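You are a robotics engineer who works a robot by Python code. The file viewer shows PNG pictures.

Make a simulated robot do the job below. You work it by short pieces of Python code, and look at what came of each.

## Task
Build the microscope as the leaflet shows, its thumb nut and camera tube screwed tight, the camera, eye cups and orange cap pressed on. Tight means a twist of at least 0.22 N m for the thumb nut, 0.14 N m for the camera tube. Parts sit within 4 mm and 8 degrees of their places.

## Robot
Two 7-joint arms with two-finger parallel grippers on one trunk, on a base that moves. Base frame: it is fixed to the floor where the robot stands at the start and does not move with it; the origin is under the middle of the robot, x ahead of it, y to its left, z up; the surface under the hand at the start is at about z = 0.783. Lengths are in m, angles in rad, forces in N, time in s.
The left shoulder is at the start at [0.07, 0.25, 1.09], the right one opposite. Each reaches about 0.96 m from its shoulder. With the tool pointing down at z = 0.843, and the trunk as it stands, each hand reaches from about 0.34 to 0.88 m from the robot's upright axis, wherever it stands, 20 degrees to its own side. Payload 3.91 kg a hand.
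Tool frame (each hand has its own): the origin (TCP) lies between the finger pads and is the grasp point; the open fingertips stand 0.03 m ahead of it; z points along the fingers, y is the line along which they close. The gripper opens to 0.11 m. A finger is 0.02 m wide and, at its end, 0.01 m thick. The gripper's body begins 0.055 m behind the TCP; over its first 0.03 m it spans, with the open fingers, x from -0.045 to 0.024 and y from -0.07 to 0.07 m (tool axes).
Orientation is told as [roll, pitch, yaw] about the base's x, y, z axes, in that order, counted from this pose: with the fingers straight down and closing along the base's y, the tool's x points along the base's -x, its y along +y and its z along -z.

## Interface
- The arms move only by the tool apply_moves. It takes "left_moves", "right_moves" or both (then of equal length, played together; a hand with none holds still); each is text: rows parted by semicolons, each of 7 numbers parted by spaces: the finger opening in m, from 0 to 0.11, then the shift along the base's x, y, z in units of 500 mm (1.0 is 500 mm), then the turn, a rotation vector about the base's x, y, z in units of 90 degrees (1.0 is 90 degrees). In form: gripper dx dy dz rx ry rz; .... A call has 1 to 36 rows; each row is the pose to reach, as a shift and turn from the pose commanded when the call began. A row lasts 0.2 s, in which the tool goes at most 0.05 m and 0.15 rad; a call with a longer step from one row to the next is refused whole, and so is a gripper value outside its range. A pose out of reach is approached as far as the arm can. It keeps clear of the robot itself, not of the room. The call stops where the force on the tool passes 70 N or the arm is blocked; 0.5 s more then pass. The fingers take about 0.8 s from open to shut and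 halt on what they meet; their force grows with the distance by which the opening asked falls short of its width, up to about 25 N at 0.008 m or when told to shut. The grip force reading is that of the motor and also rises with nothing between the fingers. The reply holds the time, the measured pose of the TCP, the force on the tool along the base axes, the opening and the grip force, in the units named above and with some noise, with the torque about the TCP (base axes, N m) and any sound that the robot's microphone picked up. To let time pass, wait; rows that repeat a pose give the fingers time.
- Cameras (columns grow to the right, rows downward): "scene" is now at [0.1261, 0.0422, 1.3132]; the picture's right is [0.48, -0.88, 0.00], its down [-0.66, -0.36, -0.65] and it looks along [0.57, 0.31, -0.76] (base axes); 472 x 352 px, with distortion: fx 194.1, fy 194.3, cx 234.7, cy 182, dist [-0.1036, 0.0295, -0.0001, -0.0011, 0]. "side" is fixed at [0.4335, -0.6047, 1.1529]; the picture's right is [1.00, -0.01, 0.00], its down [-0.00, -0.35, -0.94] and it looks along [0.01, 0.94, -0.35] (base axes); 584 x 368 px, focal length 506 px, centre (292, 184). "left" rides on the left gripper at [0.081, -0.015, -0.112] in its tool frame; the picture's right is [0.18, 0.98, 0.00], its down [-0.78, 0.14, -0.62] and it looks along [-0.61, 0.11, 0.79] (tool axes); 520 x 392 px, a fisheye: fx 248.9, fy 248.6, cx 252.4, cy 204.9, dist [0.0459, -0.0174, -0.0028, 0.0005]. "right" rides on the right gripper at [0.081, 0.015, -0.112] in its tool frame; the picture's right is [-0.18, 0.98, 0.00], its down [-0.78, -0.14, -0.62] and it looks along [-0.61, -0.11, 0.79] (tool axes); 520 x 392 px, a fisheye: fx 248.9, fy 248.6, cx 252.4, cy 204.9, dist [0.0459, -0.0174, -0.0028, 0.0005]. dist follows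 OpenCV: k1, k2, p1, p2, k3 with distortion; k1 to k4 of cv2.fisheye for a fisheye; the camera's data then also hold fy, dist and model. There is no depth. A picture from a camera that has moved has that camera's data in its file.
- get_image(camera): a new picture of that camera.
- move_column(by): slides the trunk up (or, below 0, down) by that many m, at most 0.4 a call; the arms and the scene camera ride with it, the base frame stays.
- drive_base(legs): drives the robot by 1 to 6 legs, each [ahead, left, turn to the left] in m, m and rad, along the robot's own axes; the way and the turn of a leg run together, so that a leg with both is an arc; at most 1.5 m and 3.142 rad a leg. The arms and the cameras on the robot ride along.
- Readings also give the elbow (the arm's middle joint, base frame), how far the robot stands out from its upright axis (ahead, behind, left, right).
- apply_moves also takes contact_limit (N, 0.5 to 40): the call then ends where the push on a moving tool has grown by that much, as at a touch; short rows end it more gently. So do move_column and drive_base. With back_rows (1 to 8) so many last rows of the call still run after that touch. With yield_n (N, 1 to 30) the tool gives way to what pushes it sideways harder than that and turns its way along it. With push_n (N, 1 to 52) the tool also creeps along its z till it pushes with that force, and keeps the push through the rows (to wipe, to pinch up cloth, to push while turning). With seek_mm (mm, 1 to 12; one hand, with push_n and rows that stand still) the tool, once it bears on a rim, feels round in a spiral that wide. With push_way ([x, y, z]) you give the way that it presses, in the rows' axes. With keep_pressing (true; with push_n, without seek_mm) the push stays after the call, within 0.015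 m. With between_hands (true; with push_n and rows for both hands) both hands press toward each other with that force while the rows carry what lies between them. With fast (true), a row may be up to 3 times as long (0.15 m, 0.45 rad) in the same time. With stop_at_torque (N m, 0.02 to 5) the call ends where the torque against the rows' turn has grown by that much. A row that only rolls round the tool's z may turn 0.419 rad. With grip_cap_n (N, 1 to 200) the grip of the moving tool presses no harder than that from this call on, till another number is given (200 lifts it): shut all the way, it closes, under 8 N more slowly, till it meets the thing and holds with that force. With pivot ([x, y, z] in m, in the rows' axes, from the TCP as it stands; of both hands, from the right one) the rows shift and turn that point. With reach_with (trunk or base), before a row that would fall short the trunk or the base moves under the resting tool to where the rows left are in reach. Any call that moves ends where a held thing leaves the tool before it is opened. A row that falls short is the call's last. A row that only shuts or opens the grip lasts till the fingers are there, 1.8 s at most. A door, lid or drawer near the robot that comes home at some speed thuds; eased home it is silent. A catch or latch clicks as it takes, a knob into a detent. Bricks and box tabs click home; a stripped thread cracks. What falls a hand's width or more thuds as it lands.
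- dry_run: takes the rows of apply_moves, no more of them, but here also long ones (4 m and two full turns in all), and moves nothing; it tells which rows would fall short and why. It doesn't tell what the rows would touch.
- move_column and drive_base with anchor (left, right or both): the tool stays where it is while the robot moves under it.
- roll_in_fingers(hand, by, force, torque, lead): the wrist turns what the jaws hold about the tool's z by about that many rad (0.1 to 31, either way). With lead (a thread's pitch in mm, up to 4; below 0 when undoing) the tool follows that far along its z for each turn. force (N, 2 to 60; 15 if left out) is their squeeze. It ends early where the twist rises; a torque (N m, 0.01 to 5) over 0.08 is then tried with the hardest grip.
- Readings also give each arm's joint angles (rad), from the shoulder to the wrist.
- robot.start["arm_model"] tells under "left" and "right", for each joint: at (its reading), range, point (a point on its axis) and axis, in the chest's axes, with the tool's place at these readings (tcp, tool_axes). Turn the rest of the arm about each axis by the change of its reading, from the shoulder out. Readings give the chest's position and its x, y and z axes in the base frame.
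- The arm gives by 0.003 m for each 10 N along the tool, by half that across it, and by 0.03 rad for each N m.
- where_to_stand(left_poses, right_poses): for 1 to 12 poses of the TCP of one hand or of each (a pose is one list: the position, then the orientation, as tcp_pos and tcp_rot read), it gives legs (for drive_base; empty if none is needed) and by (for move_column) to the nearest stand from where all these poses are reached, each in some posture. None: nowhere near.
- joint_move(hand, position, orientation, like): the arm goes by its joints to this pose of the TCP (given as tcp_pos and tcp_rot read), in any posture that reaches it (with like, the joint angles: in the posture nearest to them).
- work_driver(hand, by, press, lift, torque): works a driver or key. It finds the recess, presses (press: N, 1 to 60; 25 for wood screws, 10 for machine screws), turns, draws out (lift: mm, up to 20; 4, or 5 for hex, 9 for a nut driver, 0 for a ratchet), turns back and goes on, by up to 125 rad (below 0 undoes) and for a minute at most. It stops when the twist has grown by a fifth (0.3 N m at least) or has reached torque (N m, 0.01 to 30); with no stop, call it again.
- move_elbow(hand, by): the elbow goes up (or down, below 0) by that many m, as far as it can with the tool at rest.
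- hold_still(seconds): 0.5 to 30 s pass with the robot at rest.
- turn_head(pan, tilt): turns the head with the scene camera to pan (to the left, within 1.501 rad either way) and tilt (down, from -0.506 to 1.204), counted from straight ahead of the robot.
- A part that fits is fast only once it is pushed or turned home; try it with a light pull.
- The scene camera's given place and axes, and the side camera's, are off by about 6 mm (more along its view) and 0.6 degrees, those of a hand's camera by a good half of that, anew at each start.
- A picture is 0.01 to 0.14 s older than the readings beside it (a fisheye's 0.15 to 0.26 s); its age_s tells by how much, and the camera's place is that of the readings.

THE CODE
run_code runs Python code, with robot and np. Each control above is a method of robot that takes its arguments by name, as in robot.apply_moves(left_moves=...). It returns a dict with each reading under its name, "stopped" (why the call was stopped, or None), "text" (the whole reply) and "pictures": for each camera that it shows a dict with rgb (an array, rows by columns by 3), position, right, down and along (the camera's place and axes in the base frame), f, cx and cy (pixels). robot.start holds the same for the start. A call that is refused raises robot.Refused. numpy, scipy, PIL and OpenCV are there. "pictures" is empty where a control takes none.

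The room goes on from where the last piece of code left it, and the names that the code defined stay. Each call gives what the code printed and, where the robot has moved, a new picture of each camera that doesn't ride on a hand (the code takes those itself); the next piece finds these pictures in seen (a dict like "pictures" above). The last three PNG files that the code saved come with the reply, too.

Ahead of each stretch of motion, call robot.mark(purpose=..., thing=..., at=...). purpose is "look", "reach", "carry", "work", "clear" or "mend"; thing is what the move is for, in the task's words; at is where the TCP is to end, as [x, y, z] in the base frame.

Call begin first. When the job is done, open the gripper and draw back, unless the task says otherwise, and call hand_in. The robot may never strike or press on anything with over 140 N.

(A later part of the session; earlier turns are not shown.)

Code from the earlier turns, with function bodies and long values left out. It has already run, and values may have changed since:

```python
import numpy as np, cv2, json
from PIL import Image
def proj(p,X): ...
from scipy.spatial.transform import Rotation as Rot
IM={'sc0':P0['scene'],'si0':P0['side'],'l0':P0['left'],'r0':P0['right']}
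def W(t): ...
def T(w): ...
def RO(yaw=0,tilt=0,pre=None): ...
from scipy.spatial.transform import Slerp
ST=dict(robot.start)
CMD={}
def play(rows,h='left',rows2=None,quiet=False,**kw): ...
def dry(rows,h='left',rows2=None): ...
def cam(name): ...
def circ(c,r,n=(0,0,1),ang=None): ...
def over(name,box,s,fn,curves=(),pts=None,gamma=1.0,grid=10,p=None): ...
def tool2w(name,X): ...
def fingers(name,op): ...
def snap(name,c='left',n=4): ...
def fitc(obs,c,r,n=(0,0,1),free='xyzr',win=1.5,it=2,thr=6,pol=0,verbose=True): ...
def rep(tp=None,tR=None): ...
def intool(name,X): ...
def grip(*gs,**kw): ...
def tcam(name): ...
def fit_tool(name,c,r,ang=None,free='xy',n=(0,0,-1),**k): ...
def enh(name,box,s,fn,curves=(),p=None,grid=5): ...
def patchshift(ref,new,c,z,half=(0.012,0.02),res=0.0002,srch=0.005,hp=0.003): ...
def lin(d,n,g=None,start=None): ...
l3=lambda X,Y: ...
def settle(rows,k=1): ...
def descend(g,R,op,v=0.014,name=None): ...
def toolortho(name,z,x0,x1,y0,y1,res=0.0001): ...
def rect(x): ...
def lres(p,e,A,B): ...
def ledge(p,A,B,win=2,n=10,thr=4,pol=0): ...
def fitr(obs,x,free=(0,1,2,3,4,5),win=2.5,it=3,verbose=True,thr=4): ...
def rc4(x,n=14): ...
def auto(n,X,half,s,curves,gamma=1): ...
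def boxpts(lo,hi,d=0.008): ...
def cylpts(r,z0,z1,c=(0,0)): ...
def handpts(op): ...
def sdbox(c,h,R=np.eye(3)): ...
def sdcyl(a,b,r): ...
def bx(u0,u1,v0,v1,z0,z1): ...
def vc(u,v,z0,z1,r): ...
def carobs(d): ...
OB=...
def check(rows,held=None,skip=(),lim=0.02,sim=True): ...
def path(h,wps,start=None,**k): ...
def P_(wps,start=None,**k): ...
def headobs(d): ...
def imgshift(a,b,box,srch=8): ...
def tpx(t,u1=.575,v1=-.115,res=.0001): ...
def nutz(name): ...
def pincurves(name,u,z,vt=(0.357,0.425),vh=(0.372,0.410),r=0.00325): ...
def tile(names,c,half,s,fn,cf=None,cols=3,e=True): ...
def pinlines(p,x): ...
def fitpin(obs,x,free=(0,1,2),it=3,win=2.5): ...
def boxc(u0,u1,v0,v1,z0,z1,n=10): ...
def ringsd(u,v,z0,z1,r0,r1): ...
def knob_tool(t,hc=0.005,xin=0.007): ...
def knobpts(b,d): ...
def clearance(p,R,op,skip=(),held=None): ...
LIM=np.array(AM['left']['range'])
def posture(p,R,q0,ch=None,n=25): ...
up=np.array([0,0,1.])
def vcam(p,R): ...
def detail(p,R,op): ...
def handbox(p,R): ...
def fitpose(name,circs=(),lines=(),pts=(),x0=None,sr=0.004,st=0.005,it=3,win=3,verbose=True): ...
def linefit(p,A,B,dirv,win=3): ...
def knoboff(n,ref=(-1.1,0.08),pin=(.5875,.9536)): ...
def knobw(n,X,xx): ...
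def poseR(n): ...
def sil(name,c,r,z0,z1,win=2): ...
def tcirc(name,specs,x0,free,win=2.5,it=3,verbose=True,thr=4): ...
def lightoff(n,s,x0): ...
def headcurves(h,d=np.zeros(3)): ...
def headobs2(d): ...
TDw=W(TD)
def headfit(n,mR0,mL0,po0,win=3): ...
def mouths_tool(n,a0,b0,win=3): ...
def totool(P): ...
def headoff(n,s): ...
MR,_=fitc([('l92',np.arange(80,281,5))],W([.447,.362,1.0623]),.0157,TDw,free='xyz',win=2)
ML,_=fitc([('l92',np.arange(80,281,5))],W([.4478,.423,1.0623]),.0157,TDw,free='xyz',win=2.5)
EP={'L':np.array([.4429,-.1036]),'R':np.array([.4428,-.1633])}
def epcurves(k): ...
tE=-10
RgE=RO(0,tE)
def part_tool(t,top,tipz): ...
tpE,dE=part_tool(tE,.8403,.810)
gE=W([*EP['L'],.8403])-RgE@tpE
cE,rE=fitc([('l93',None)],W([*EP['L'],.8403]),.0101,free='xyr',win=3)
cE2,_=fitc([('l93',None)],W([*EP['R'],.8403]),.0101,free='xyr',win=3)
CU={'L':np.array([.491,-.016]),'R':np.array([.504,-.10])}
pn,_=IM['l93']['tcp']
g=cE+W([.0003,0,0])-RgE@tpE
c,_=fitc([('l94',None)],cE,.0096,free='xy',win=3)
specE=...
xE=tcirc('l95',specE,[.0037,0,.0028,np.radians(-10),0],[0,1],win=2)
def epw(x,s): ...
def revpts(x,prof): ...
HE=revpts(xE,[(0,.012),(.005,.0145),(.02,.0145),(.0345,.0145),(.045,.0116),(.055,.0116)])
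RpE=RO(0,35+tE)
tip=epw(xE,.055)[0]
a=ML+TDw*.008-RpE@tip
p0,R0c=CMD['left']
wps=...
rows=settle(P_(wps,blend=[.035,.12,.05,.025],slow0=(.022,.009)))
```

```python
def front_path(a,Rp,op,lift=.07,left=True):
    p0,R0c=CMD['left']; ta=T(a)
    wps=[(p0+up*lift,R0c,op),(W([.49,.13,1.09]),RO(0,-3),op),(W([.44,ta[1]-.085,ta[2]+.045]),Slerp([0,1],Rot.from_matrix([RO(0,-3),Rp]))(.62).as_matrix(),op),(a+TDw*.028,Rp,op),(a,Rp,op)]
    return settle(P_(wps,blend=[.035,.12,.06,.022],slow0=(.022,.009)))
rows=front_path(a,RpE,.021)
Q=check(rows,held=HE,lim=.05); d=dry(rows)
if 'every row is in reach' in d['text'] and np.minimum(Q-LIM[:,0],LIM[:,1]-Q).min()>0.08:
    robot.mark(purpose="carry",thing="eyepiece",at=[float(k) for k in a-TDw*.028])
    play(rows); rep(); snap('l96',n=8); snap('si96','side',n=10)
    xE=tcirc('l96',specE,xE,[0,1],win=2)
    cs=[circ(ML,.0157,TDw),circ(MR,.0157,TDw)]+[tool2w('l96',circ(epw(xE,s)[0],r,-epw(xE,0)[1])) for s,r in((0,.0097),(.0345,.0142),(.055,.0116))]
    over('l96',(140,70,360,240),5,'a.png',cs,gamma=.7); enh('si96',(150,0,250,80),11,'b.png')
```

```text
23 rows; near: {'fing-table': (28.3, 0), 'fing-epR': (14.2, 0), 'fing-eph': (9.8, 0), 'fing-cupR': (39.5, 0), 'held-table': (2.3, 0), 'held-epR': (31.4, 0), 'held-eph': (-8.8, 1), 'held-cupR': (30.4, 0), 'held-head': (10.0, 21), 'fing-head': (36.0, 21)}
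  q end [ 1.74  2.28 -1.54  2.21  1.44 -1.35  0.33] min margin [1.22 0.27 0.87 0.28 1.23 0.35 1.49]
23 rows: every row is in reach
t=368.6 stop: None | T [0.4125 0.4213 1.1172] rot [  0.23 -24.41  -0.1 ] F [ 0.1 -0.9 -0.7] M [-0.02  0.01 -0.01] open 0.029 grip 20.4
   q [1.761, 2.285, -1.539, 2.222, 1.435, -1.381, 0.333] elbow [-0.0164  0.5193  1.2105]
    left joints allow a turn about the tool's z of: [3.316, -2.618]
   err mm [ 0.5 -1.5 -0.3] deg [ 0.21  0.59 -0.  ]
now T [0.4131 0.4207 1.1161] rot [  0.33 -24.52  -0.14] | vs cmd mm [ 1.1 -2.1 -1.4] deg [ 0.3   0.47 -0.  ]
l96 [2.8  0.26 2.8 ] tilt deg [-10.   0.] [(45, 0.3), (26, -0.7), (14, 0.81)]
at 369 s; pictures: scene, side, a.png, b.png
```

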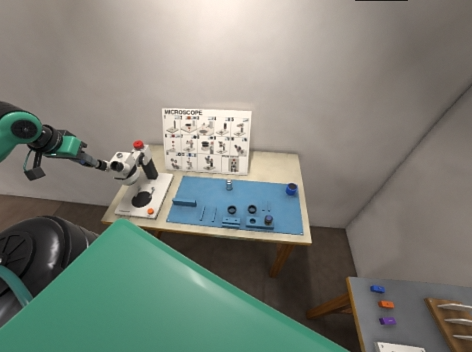

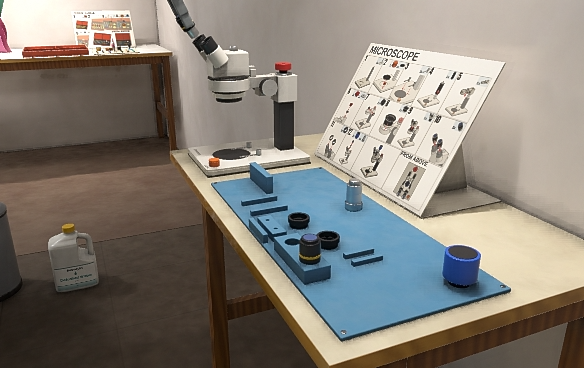

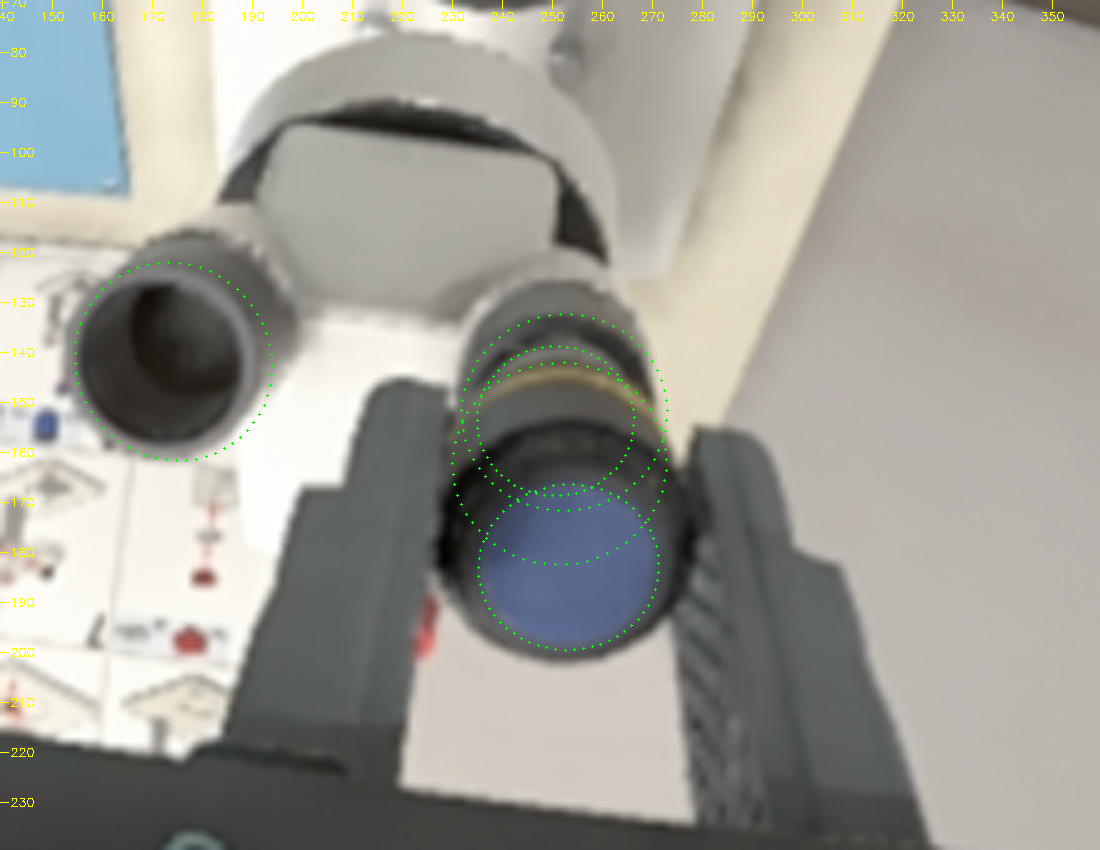

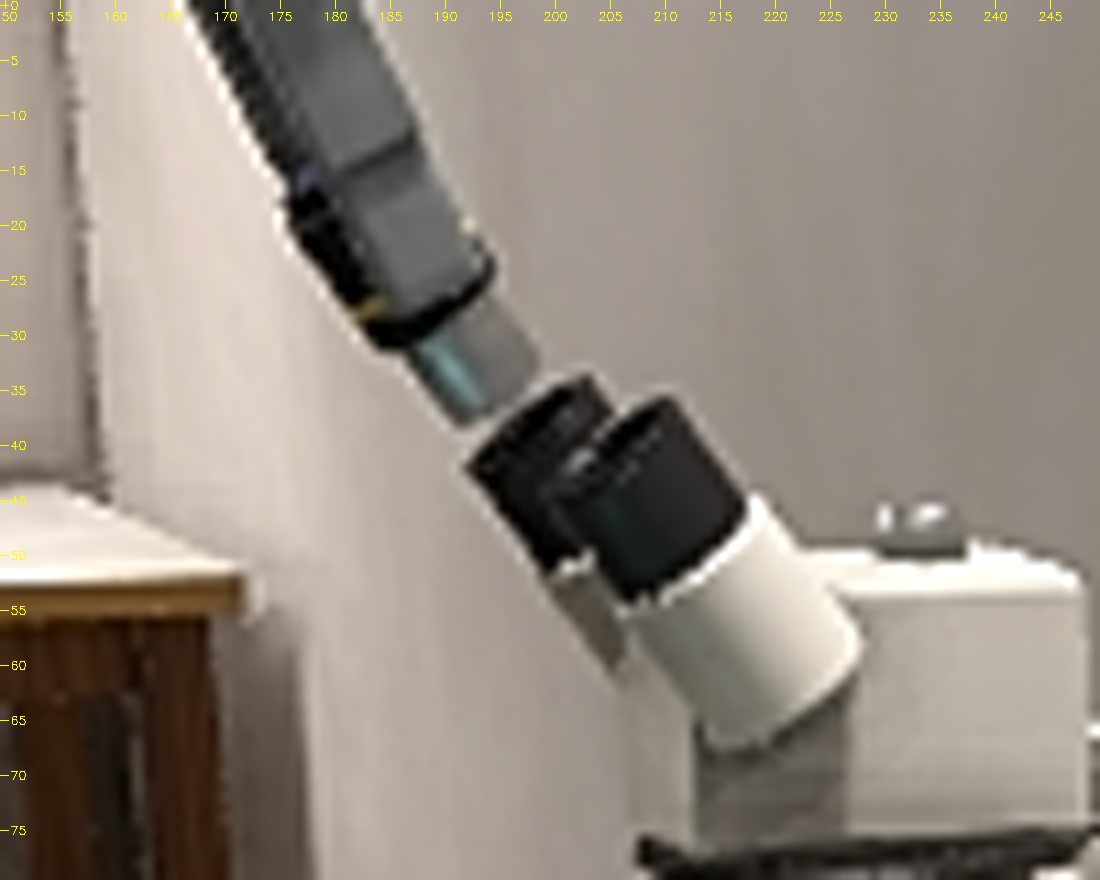

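```python
EXw=W([np.cos(np.radians(35)),0,np.sin(np.radians(35))]); EVw=W([0,1,0])
def axoff(X,M): d=X-M; return np.round(np.array([d@EXw,d@EVw,d@TDw])*1000,2)
def sil2(name,A,B,r,win=2,sides=(-1,1)):
    """silhouette offsets (mm) of a cylinder from A to B, along s = axis x view"""
    p=cam(name); o=np.array(p['position']); ax=(B-A)/np.linalg.norm(B-A); d=A-o; d-=ax*(d@ax); D=np.linalg.norm(d); d/=D; s=np.cross(d,ax); out=[]
    for sg in sides:
        e=sg*s*r*np.sqrt(1-(r/D)**2)-d*r*r/D; out.append(float(linefit(p,A+e,B+e,s,win)[0]))
    return out,np.round([s@EXw,s@EVw],2)
m1,r1=fitc([('l96',None)],MR,.0133,TDw,free='xyr',win=2.5); print(axoff(m1,MR))
m2,r2=fitc([('l96',np.arange(-60,100,6))],MR,.0157,TDw,free='xy',win=2); print(axoff(m2,MR))
m3,r3=fitc([('l96',np.arange(125,236,6))],ML,r1,TDw,free='xy',win=2.5); print(axoff(m3,ML))
tipw=tool2w('l96',epw(xE,.055)[0])[0]; print('tip vs ML',axoff(tipw,ML),'axis',axoff(IM['l96']['tcp'][1]@epw(xE,0)[1],0*ML)/1000)
print('barrel',sil2('si96',ML+TDw*.010,ML+TDw*.026,.0116),'body',sil2('si96',ML+TDw*.036,ML+TDw*.056,.0143,sides=(-1,)),'tube',sil2('si96',ML-TDw*.024,ML-TDw*.002,.0157,sides=(-1,)),sil2('si96',MR-TDw*.024,MR-TDw*.002,.0157,sides=(1,)))
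```

```text
fit [0.4472 0.3616 1.0625] r 0.0146 n [41] med 0.27
[ 0.26 -0.48  0.  ]
fit [0.4473 0.36   1.0625] r 0.0157 n [27] med 0.18
[ 0.36 -2.05  0.  ]
fit [0.446  0.4215 1.0616] r 0.0146 n [18] med 0.21
[-0.96 -1.41 -0.  ]
tip vs ML [-0.38 -1.65  6.23] axis [-0.0083  0.0043 -1.    ]
barrel ([-2.27, -3.19], array([ 0.99, -0.15])) body ([-2.6], array([ 0.99, -0.15])) tube ([-1.18], array([ 0.99, -0.15])) ([-1.82], array([ 0.99, -0.16]))
at 369 s; pictures: none, as the robot has not moved
```

```python
p,R=CMD['left']; a0=p+EXw*.0006+EVw*.0004
rows=[(a0-TDw*d,R,.021) for d in(.002,.005,.008,.011,.015,.019,.023,.026,.029,.032)]
r=play(rows,contact_limit=4); pn,Rn=rep(); snap('l97',n=8); snap('si97','side',n=10)
print('body bottom vs mouth',axoff(pn+Rn@epw(xE,.0345)[0],ML))
enh('si97',(150,0,250,80),11,'b.png');
```

```text
t=371.3 stop: stopped in row 10 (left hand): the force on the tool changed by as much as was asked; the commanded pose now lies on the row's line, as far along as the tool got | T [0.4282 0.4224 1.0946] rot [  0.34 -24.81   0.02] F [-0.8  0.4  0.5] M [0.   0.03 0.  ] open 0.029 grip 20.6
   q [1.758, 2.251, -1.606, 2.192, 1.388, -1.319, 0.347] elbow [-0.0069  0.5249  1.2116]
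    left joints allow a turn about the tool's z of: [3.316, -2.618] / stopped in row 10 (left hand): the force on the tool changed by as much as was asked; the commanded pose now lies on the row's line, as far along as the tool got
   err mm [-2.7 -0.8  2.9] deg [0.31 0.19 0.16]
now T [0.4294 0.4219 1.095 ] rot [  0.34 -24.92  -0.12] | vs cmd mm [ 1.2 -0.4  0.4] deg [-0.   -0.12 -0.14]
body bottom vs mouth [ 1.29 -0.51  0.14]
at 371 s; pictures: scene, side, b.png
```

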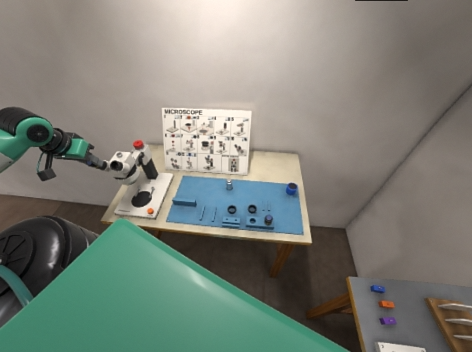

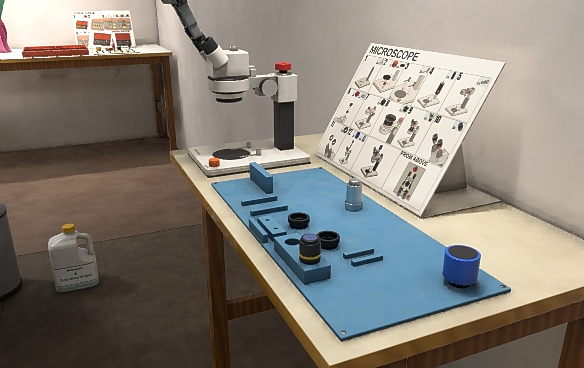

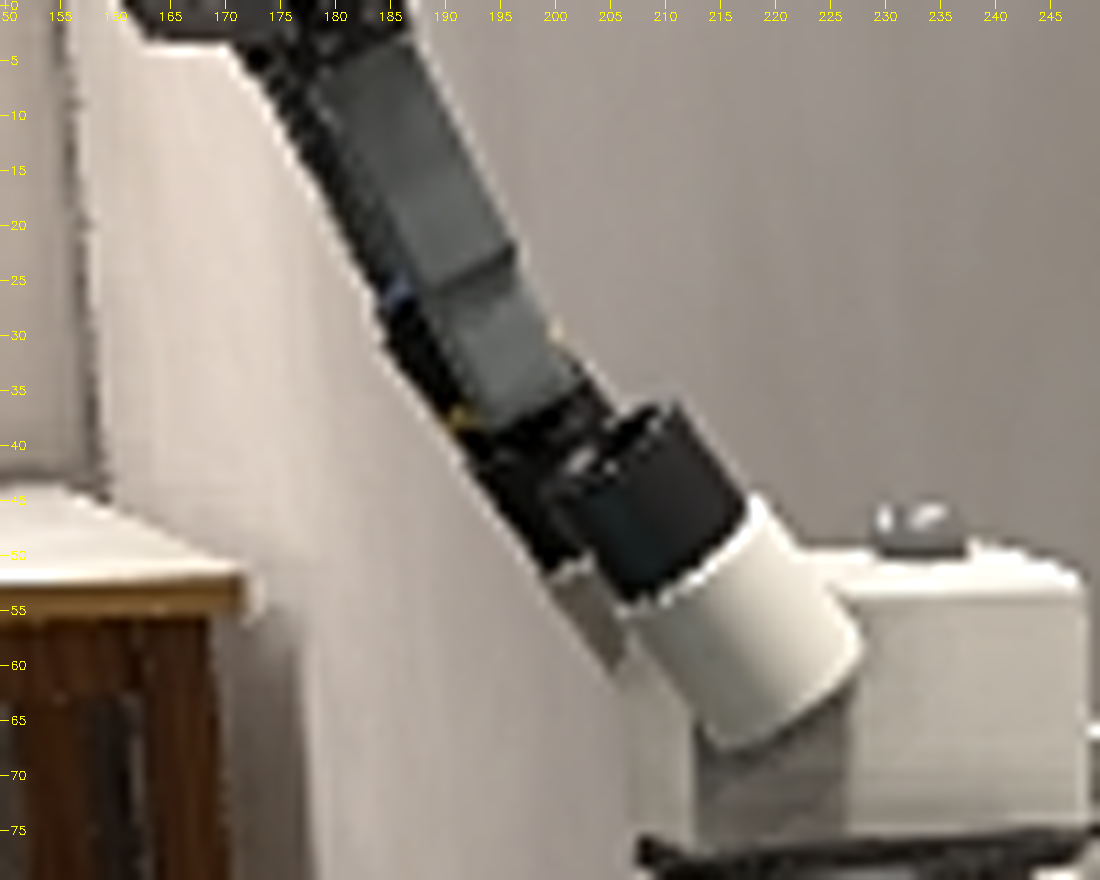

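```python
OB['epLm']=[sdcyl(T(ML),T(ML+TDw*.035),.0145)]
def back_path(g,Rg,op0,op,hover=.045,back=.045):
    p0,R0c=CMD['left']; t0=T(p0)
    wps=[(p0+TDw*back,R0c,op0),(W([.44,t0[1]-.11,t0[2]+.055]),Slerp([0,1],Rot.from_matrix([R0c,RO(0,-3)]))(.45).as_matrix(),op),(W([.49,.13,1.10]),Slerp([0,1],Rot.from_matrix([RO(0,-3),Rg]))(.4).as_matrix(),op),(g+up*.12+W([0,.015,0]),Rg,op),(g+up*hover,Rg,op)]
    return settle(P_(wps,start=(p0,R0c,op0),blend=[.02,.07,.12,.06],slow0=(.015,.011)))
gE=W([*EP['R'],.8403])-RgE@tpE
rows=back_path(gE,RgE,.040,.042)
p0,R0c=CMD['left']; Q=check([(p0,R0c,.04)]+rows,lim=.045); d=dry(rows)
if 'every row is in reach' in d['text'] and np.minimum(Q-LIM[:,0],LIM[:,1]-Q).min()>0.08:
    robot.mark(purpose="clear",thing="eyepiece",at=[float(k) for k in p0+TDw*.045])
    grip(.040)
    robot.mark(purpose="reach",thing="second eyepiece",at=[float(k) for k in gE])
    play(rows); rep(); snap('l98',n=6)
    cE,rE=fitc([('l98',None)],W([*EP['R'],.8403]),.0097,free='xy',win=3)
    over('l98',(130,40,390,260),4,'a.png',[circ(cE,rE),circ(cE-up*.0345,.0142),circ(cE-up*.0055,.0142)]+[circ(W([*CU[k],.80]),.018) for k in 'LR']+fingers('l98',ST['left_opening']),gamma=.7)
    snap('si98','side',n=10); enh('si98',(150,0,250,80),11,'b.png')
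```

```text
24 rows; near: {'fing-head': (8.9, 0), 'fing-epLm': (4.6, 3), 'fing-epR': (17.8, 22)}
  q end [ 1.29  0.59 -1.68  1.73  1.47 -1.35  1.55] min margin [1.21 0.29 0.89 0.26 1.17 0.32 1.44]
23 rows: every row is in reach
t=371.8 stop: None | T [0.4286 0.422  1.0948] rot [  0.46 -24.75  -0.1 ] F [-0.2 -0.1 -0.3] M [0.01 0.02 0.01] open 0.0398 grip 0.0
   q [1.758, 2.251, -1.606, 2.192, 1.389, -1.321, 0.347] elbow [-0.003   0.5251  1.2083]
    left_mean force: [-0.41, -0.04, 0.14] / right_mean force: [-0.05, 0.33, -0.18] / left joints allow a turn about the tool's z of: [3.316, -2.618]
   err mm [ 0.4 -0.4  0.2] deg [ 0.1   0.06 -0.07]
t=377.5 stop: None | T [ 0.4465 -0.1636  0.8867] rot [-0.29  9.68 -0.1 ] F [-0.1  0.3 -0.1] M [ 0.01  0.02 -0.01] open 0.0421 grip 0.2
   q [1.274, 0.597, -1.655, 1.751, 1.45, -1.368, 1.559] elbow [0.4654 0.1997 1.1548]
    left joints allow a turn about the tool's z of: [4.538, -1.396]
   err mm [ 0.3 -0.3 -1.1] deg [-0.28 -0.32 -0.05]
now T [ 0.4486 -0.163   0.8863] rot [-0.14  9.72  0.06] | vs cmd mm [ 2.4  0.3 -1.5] deg [-0.14 -0.28  0.08]
fit [ 0.4419 -0.1625  0.8403] r 0.0097 n [41] med 0.38
at 377 s; pictures: scene, side, a.png, b.png
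```

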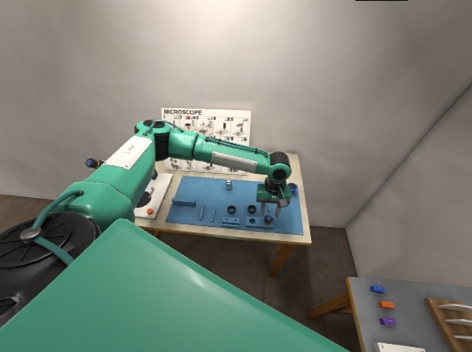

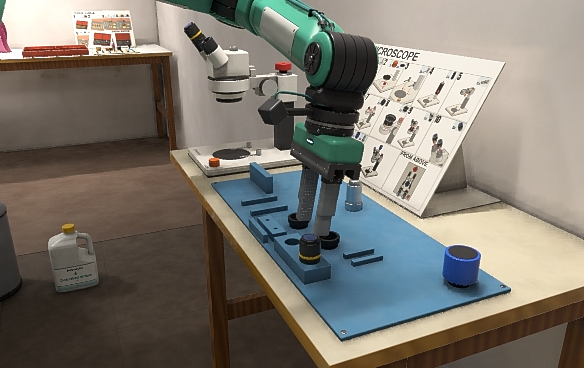

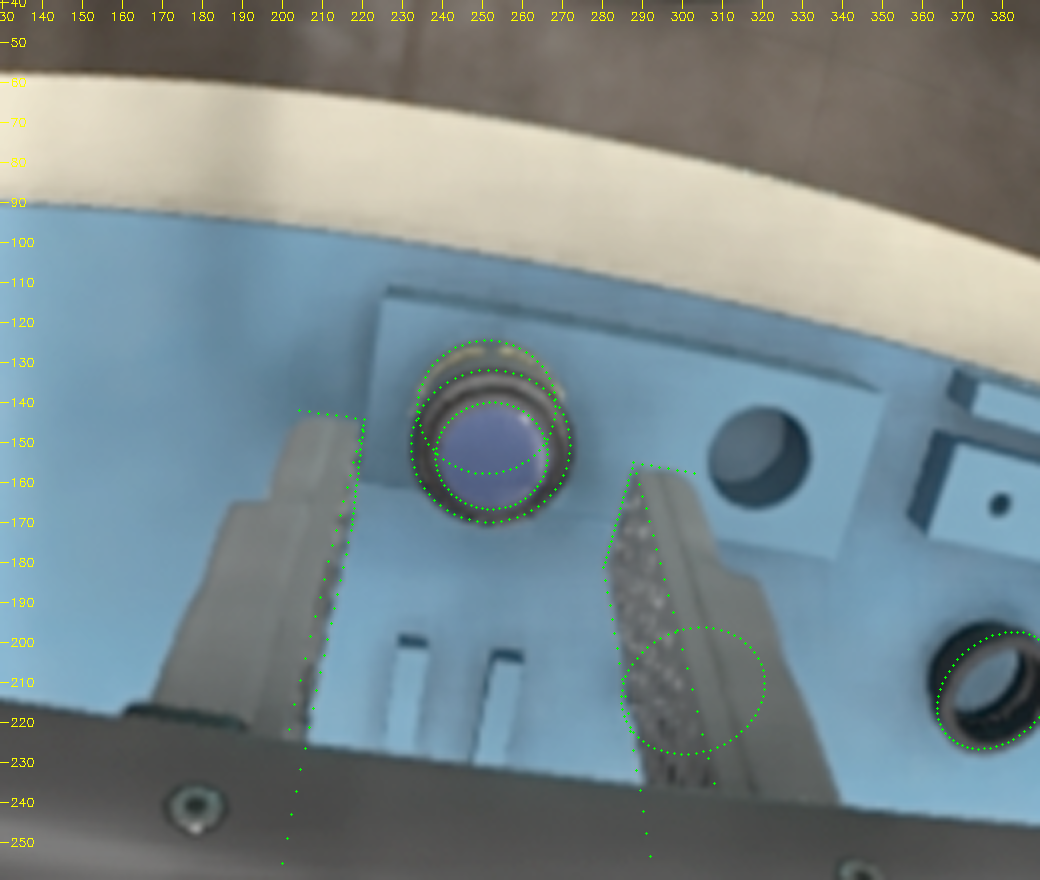

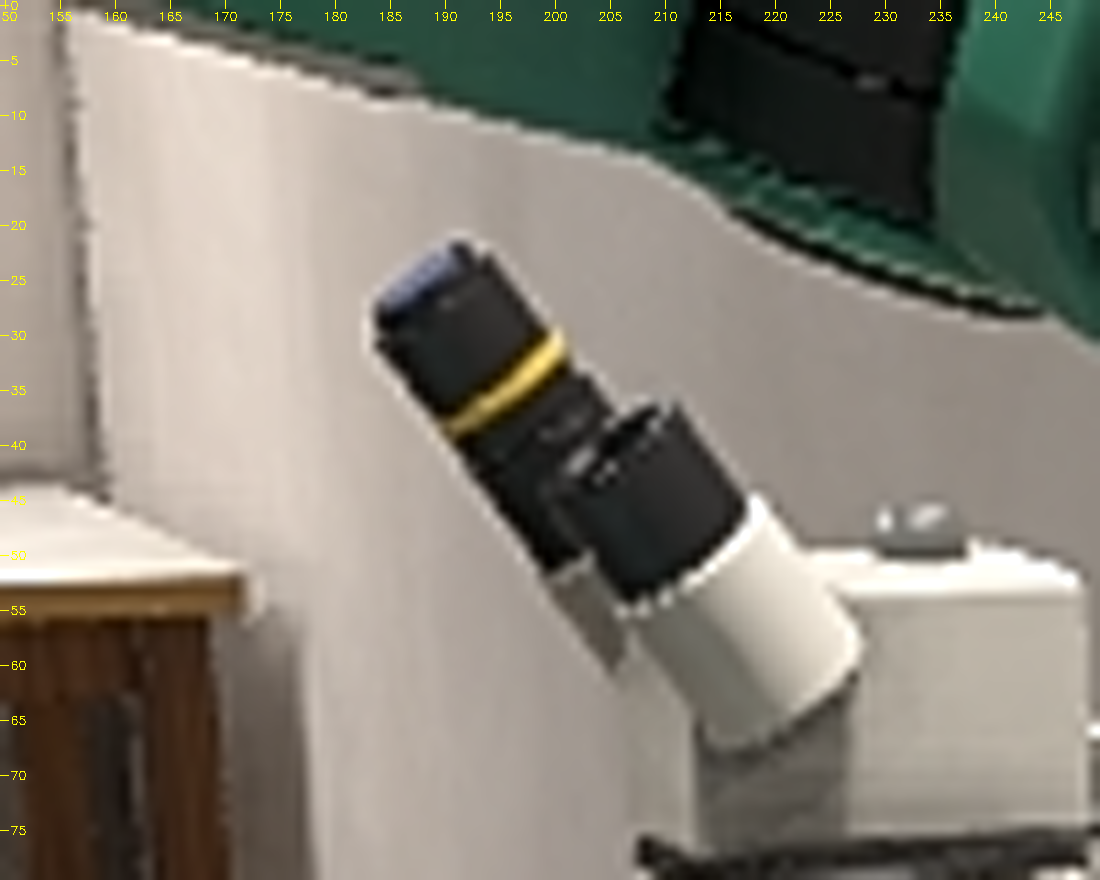

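```python
pn,_=IM['l98']['tcp']; g=cE+W([.0003,0,0])-RgE@tpE
descend(g+0.7*(CMD['left'][0]-pn),RgE,.040,v=.016,name='l99')
x=tcirc('l99',specE,[.003,0,.003,np.radians(-10),0],[0,1],win=3)
if abs(x[1])<.0022 and abs(x[0]-.003)<.003:
    grip(.033,.021); snap('l100',n=8); rep()
    xE=tcirc('l100',specE,[x[0],0,.0028,np.radians(-10),0],[0,1],win=2)
    over('l100',(170,90,350,230),5,'a.png',[tool2w('l100',circ(epw(xE,s)[0],r,-epw(xE,0)[1])) for s,r,_ in specE],gamma=.7)
    OB.pop('epR',None); HE=revpts(xE,[(0,.012),(.005,.0145),(.02,.0145),(.0345,.0145),(.045,.0116),(.055,.0116)])
    a=MR+TDw*.008+EXw*.0007+EVw*.0005-RpE@epw(xE,.055)[0]
    rows=front_path(a,RpE,.021); Q=check(rows,held=HE,lim=.05); d=dry(rows)
```

```text
t=379.2 stop: None | T [ 0.4462 -0.1632  0.8431] rot [ 0.06 10.03  0.02] F [-0.7  0.4 -0.6] M [-0.05 -0.01 -0.01] open 0.0404 grip 0.1
   q [1.22, 0.576, -1.691, 1.695, 1.407, -1.309, 1.538] elbow [0.4611 0.197  1.137 ]
    left joints allow a turn about the tool's z of: [4.538, -1.396]
   err mm [ 2.3 -0.4 -0.7] deg [0.06 0.03 0.01]
now T [ 0.4439 -0.1613  0.8442] rot [0.13 9.97 0.04] | vs cmd mm [0.  1.5 0.4] deg [ 0.13 -0.03  0.02]
l99 [ 3.47 -1.36  3.  ] tilt deg [-10.   0.] [(43, 0.41), (31, 0.2), (14, 0.9)]
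t=380.4 stop: None | T [ 0.446  -0.164   0.8438] rot [-0.34  9.8  -0.1 ] F [ 1.5 -2.4  0.3] M [-0.13 -0.08  0.01] open 0.0288 grip 24.9
   q [1.218, 0.578, -1.689, 1.7, 1.403, -1.304, 1.539] elbow [0.4617 0.1936 1.1333]
    left_mean force: [1.26, -0.44, 0.23] / right_mean force: [0.21, 0.16, 0.06] / left joints allow a turn about the tool's z of: [4.538, -1.396]
   err mm [ 2.1 -1.3  0. ] deg [-0.34 -0.2  -0.04]
now T [ 0.446  -0.1631  0.8438] rot [-0.27  9.84 -0.07] | vs cmd mm [ 2.1 -0.4  0.1] deg [-0.26 -0.16 -0.03]
l100 [ 3.85 -0.12  2.8 ] tilt deg [-10.   0.] [(38, 0.45), (30, 0.2), (14, 0.85)]
23 rows; near: {'fing-table': (28.5, 0), 'fing-eph': (10.0, 0), 'held-table': (2.7, 0), 'held-eph': (-9.1, 1), 'held-head': (10.0, 21), 'fing-epLm': (21.4, 21), 'held-epLm': (31.5, 21), 'fing-head': (35.8, 21)}
  q end [ 1.73  2.22 -1.54  2.33  1.4  -1.37  0.51] min margin [1.22 0.33 0.88 0.16 1.23 0.34 1.44]
23 rows: every row is in reach
at 380 s; pictures: scene, side, a.png
```

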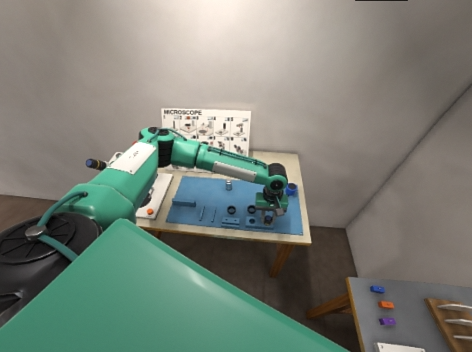

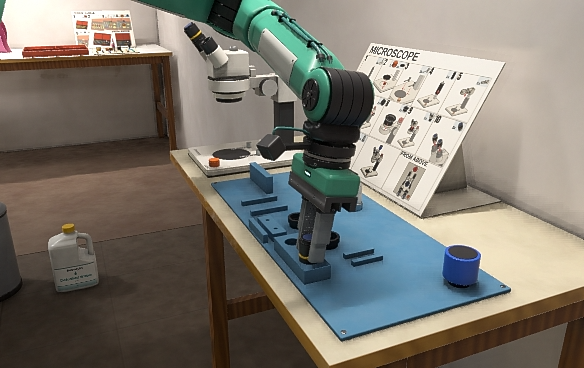

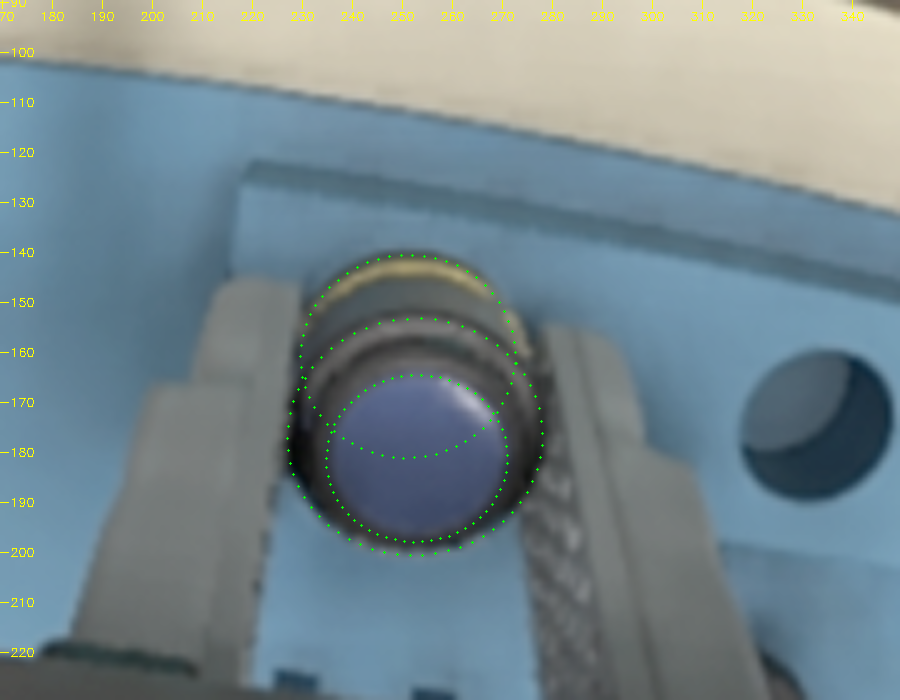

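```python
xE=tcirc('l100',specE,[.003,0,.004,np.radians(-10),0],[0,1],win=2)
a=MR+TDw*.008+EXw*.0003+EVw*.0005-RpE@epw(xE,.055)[0]
CMD_save=CMD['left']; rows=front_path(a,RpE,.021)
rows=[(p+W([.0002,-.0007,0])*max(0,1-i/8),R,g) for i,(p,R,g) in enumerate(rows)]
robot.mark(purpose="carry",thing="second eyepiece",at=[float(k) for k in a-TDw*.028])
play(rows); rep(); snap('l101',n=8); snap('si101','side',n=10)
xE=tcirc('l101',specE,xE,[0,1],win=2)
cs=[circ(ML,.0157,TDw),circ(MR,.0157,TDw),circ(ML+TDw*.0345,.0097,TDw)]+[tool2w('l101',circ(epw(xE,s)[0],r,-epw(xE,0)[1])) for s,r in((0,.0097),(.0345,.0142),(.055,.0116))]
over('l101',(170,70,390,240),5,'a.png',cs,gamma=.7); enh('si101',(150,0,250,80),11,'b.png')
tipw=tool2w('l101',epw(xE,.055)[0])[0]; print('tip vs MR',axoff(tipw,MR),'axis',axoff(IM['l101']['tcp'][1]@epw(xE,0)[1],0*ML)/1000)
m2,r2=fitc([('l101',np.arange(120,241,6))],MR-TDw*.026,.0163,TDw,free='xy',win=2.5); print(axoff(m2,MR))
m3,r3=fitc([('l101',np.arange(125,236,6))],MR,.0146,TDw,free='xy',win=2.5); print(axoff(m3,MR))
m4,r4=fitc([('l101',None)],ML+TDw*.0345,.0097,TDw,free='xy',win=2.5); print(axoff(m4,ML))
```

```text
l100 [ 3.25 -0.04  4.  ] tilt deg [-10.   0.] [(40, 0.45), (31, 0.08), (14, 0.77)]
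t=385.9 stop: None | T [0.4128 0.3649 1.1169] rot [ -0.06 -24.92  -0.04] F [ 0.1  0.1 -0.6] M [ 0.01 -0.01 -0.03] open 0.0287 grip 24.4
   q [1.728, 2.222, -1.531, 2.339, 1.401, -1.374, 0.518] elbow [0.0076 0.5283 1.2219]
    left joints allow a turn about the tool's z of: [3.491, -2.443]
   err mm [ 0.5  2.3 -2.2] deg [-0.05  0.08 -0.06]
now T [0.414  0.3654 1.1172] rot [  0.03 -25.09   0.  ] | vs cmd mm [ 1.6  2.8 -1.9] deg [ 0.03 -0.09  0.02]
l101 [3.33 0.28 4.  ] tilt deg [-10.   0.] [(44, 0.4), (27, -1.03), (14, -0.72)]
tip vs MR [0.58 3.69 5.54] axis [ 0.0015  0.0006 -1.    ]
fit [0.461  0.3607 1.0404] r 0.0163 n [19] med 0.24
[ -1.07  -1.31 -26.  ]
fit [0.447  0.3632 1.0623] r 0.0146 n [18] med 0.61
[0.05 1.17 0.  ]
fit [0.4269 0.4231 1.0904] r 0.0097 n [43] med 0.24
[-0.07  0.24 34.5 ]
at 386 s; pictures: scene, side, a.png, b.png
```

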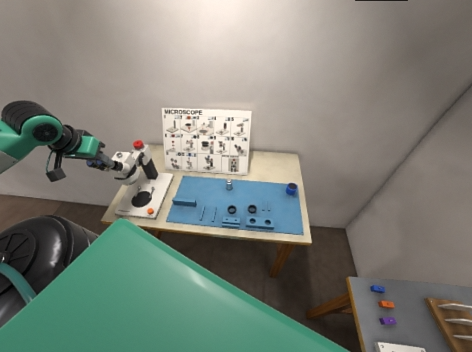

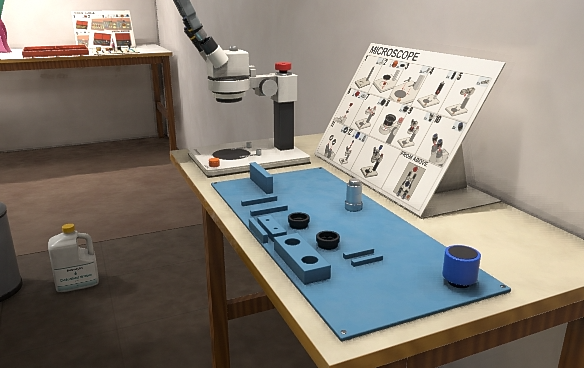

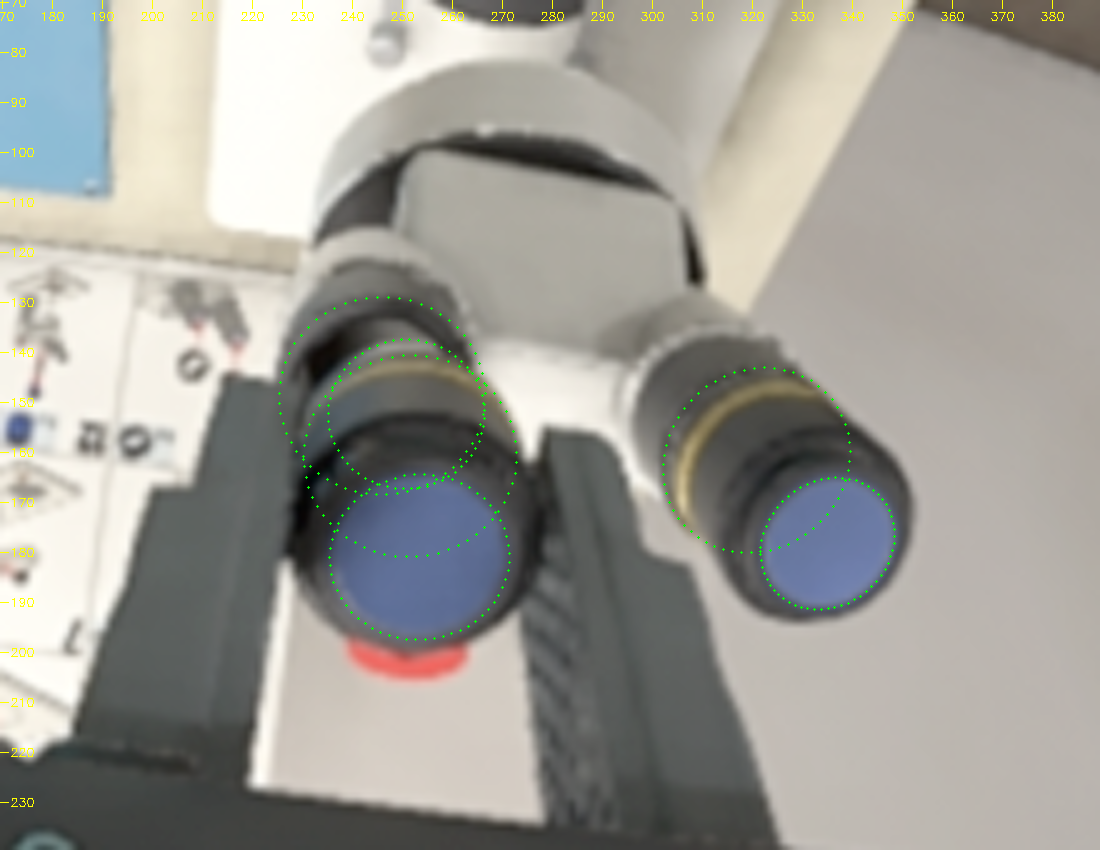

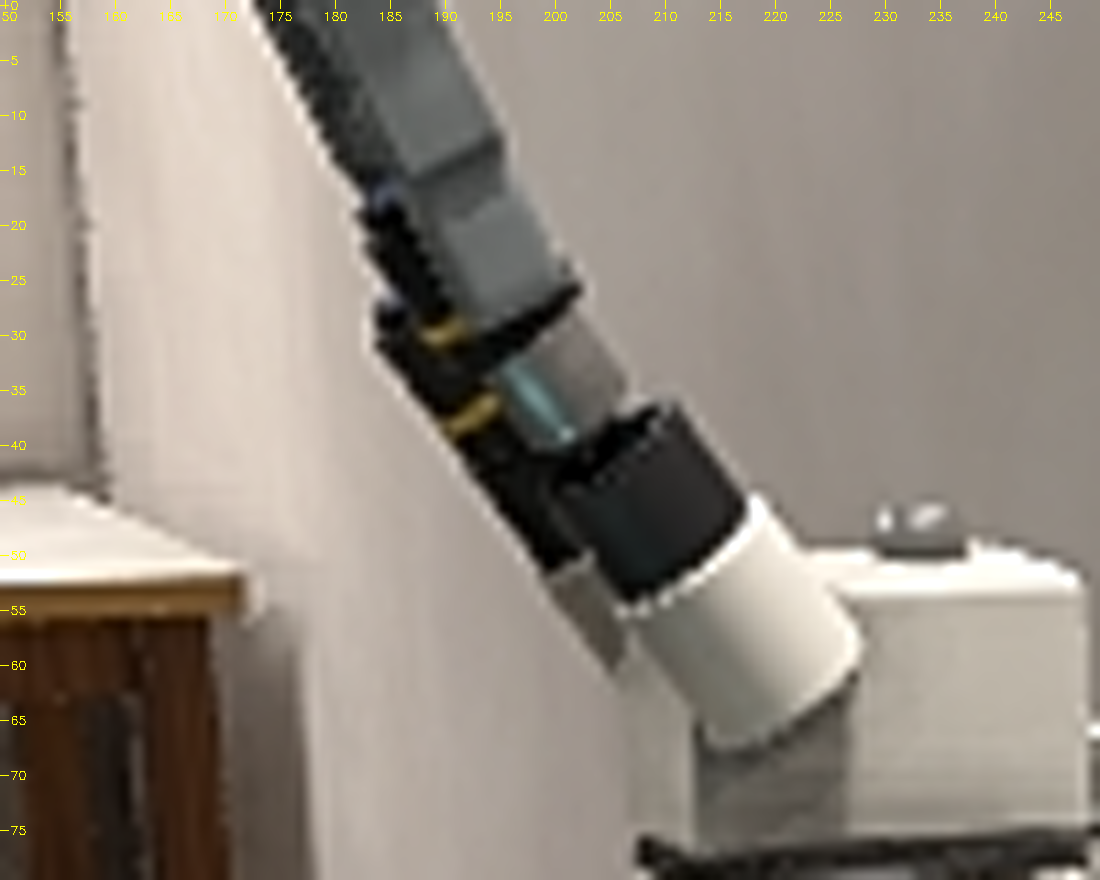

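```python
p,R=CMD['left']; a0=p-EXw*.0002-EVw*.0028
rows=[(a0-TDw*d,R,.021) for d in(.0005,.002,.004,.007,.011,.015,.019,.023,.026,.029,.032)]
r=play(rows,contact_limit=4); pn,Rn=rep(); snap('l102',n=8); snap('si102','side',n=10)
print('body bottom vs mouth',axoff(pn+Rn@epw(xE,.0345)[0],MR))
m4,r4=fitc([('l102',None)],ML+TDw*.0345,.0097,TDw,free='xy',win=3); print(axoff(m4,ML))
enh('si102',(150,0,250,80),11,'b.png');
```

```text
t=388.6 stop: stopped in row 11 (left hand): the force on the tool changed by as much as was asked; the commanded pose now lies on the row's line, as far along as the tool got | T [0.4274 0.3588 1.0961] rot [  0.06 -24.92  -0.04] F [ 0.2  0.1 -0.3] M [ 0.07 -0.06  0.04] open 0.0287 grip 24.7
   q [1.735, 2.187, -1.62, 2.325, 1.332, -1.323, 0.552] elbow [0.0216 0.5283 1.2258]
    left joints allow a turn about the tool's z of: [3.491, -2.443] / stopped in row 11 (left hand): the force on the tool changed by as much as was asked; the commanded pose now lies on the row's line, as far along as the tool got
   err mm [-3.1 -1.   3.3] deg [ 0.05  0.08 -0.01]
now T [0.4288 0.3594 1.0962] rot [  0.18 -25.05  -0.03] | vs cmd mm [1.4 0.6 0.1] deg [ 0.11 -0.13  0.06]
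body bottom vs mouth [ 0.57 -2.29  0.33]
fit [0.4277 0.4228 1.091 ] r 0.0097 n [36] med 0.73
[ 0.88 -0.12 34.5 ]
at 389 s; pictures: scene, side, b.png
```

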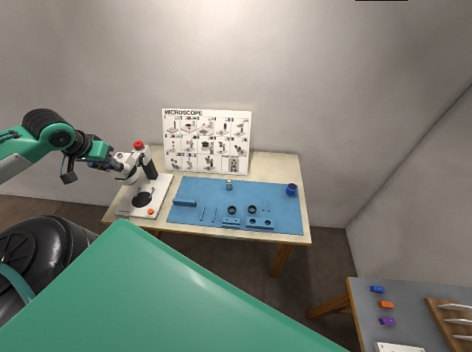

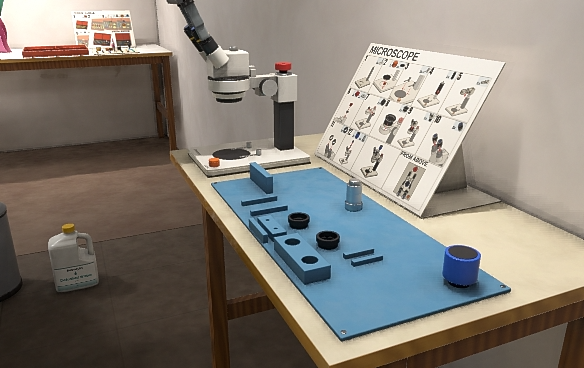

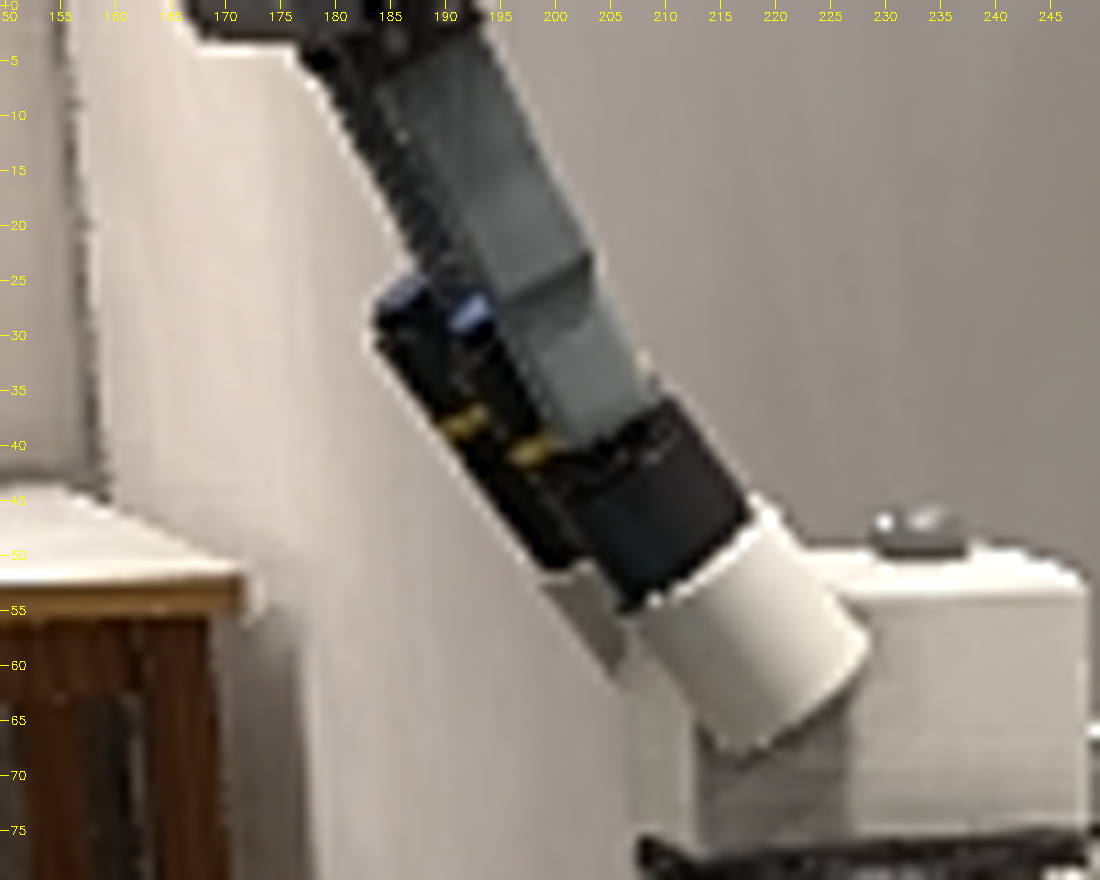

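```python
OB['epRm']=[sdcyl(T(MR),T(MR+TDw*.035),.0145)]
cR,rR_=fitc([('l93',np.r_[np.arange(-90,91,6)]),('l64',np.arange(0,360,8)),('l5',np.arange(-60,120,8))],W([.5025,-.099,.801]),.018,free='xyzr',win=3)
def cupc(c): return [circ(c,.018),circ(c,.0145)]
def tile2(items,half,s,fn,cols=3,g=.5):
    ims=[]
    for n,c,cs in items:
        x,y=proj(cam(n),c)[0]; h,w=cam(n)['rgb'].shape[:2]; x=int(np.clip(x,half,w-half)); y=int(np.clip(y,half,h-half))
        im=over(n,(x-half,y-half,x+half,y+half),s,None,cs,gamma=g,grid=10).copy(); cv2.putText(im,n,(5,im.shape[0]-8),0,0.6,(255,0,255),2); ims.append(im)
    while len(ims)%cols: ims.append(ims[0]*0)
    Image.fromarray(np.vstack([np.hstack(ims[i:i+cols]) for i in range(0,len(ims),cols)])).save(fn)
cLc=W([.491,-.016,cR[2]])
tile2([(n,cR,cupc(cR)) for n in('l93','l64','l66','si102')]+[(n,cLc,cupc(cLc)) for n in('l98','si102')],28,9,'a.png')
```

```text
fit [ 0.5054 -0.0982  0.8002] r 0.0179 n [31, 45, 23] med 0.26
at 389 s; pictures: a.png
```

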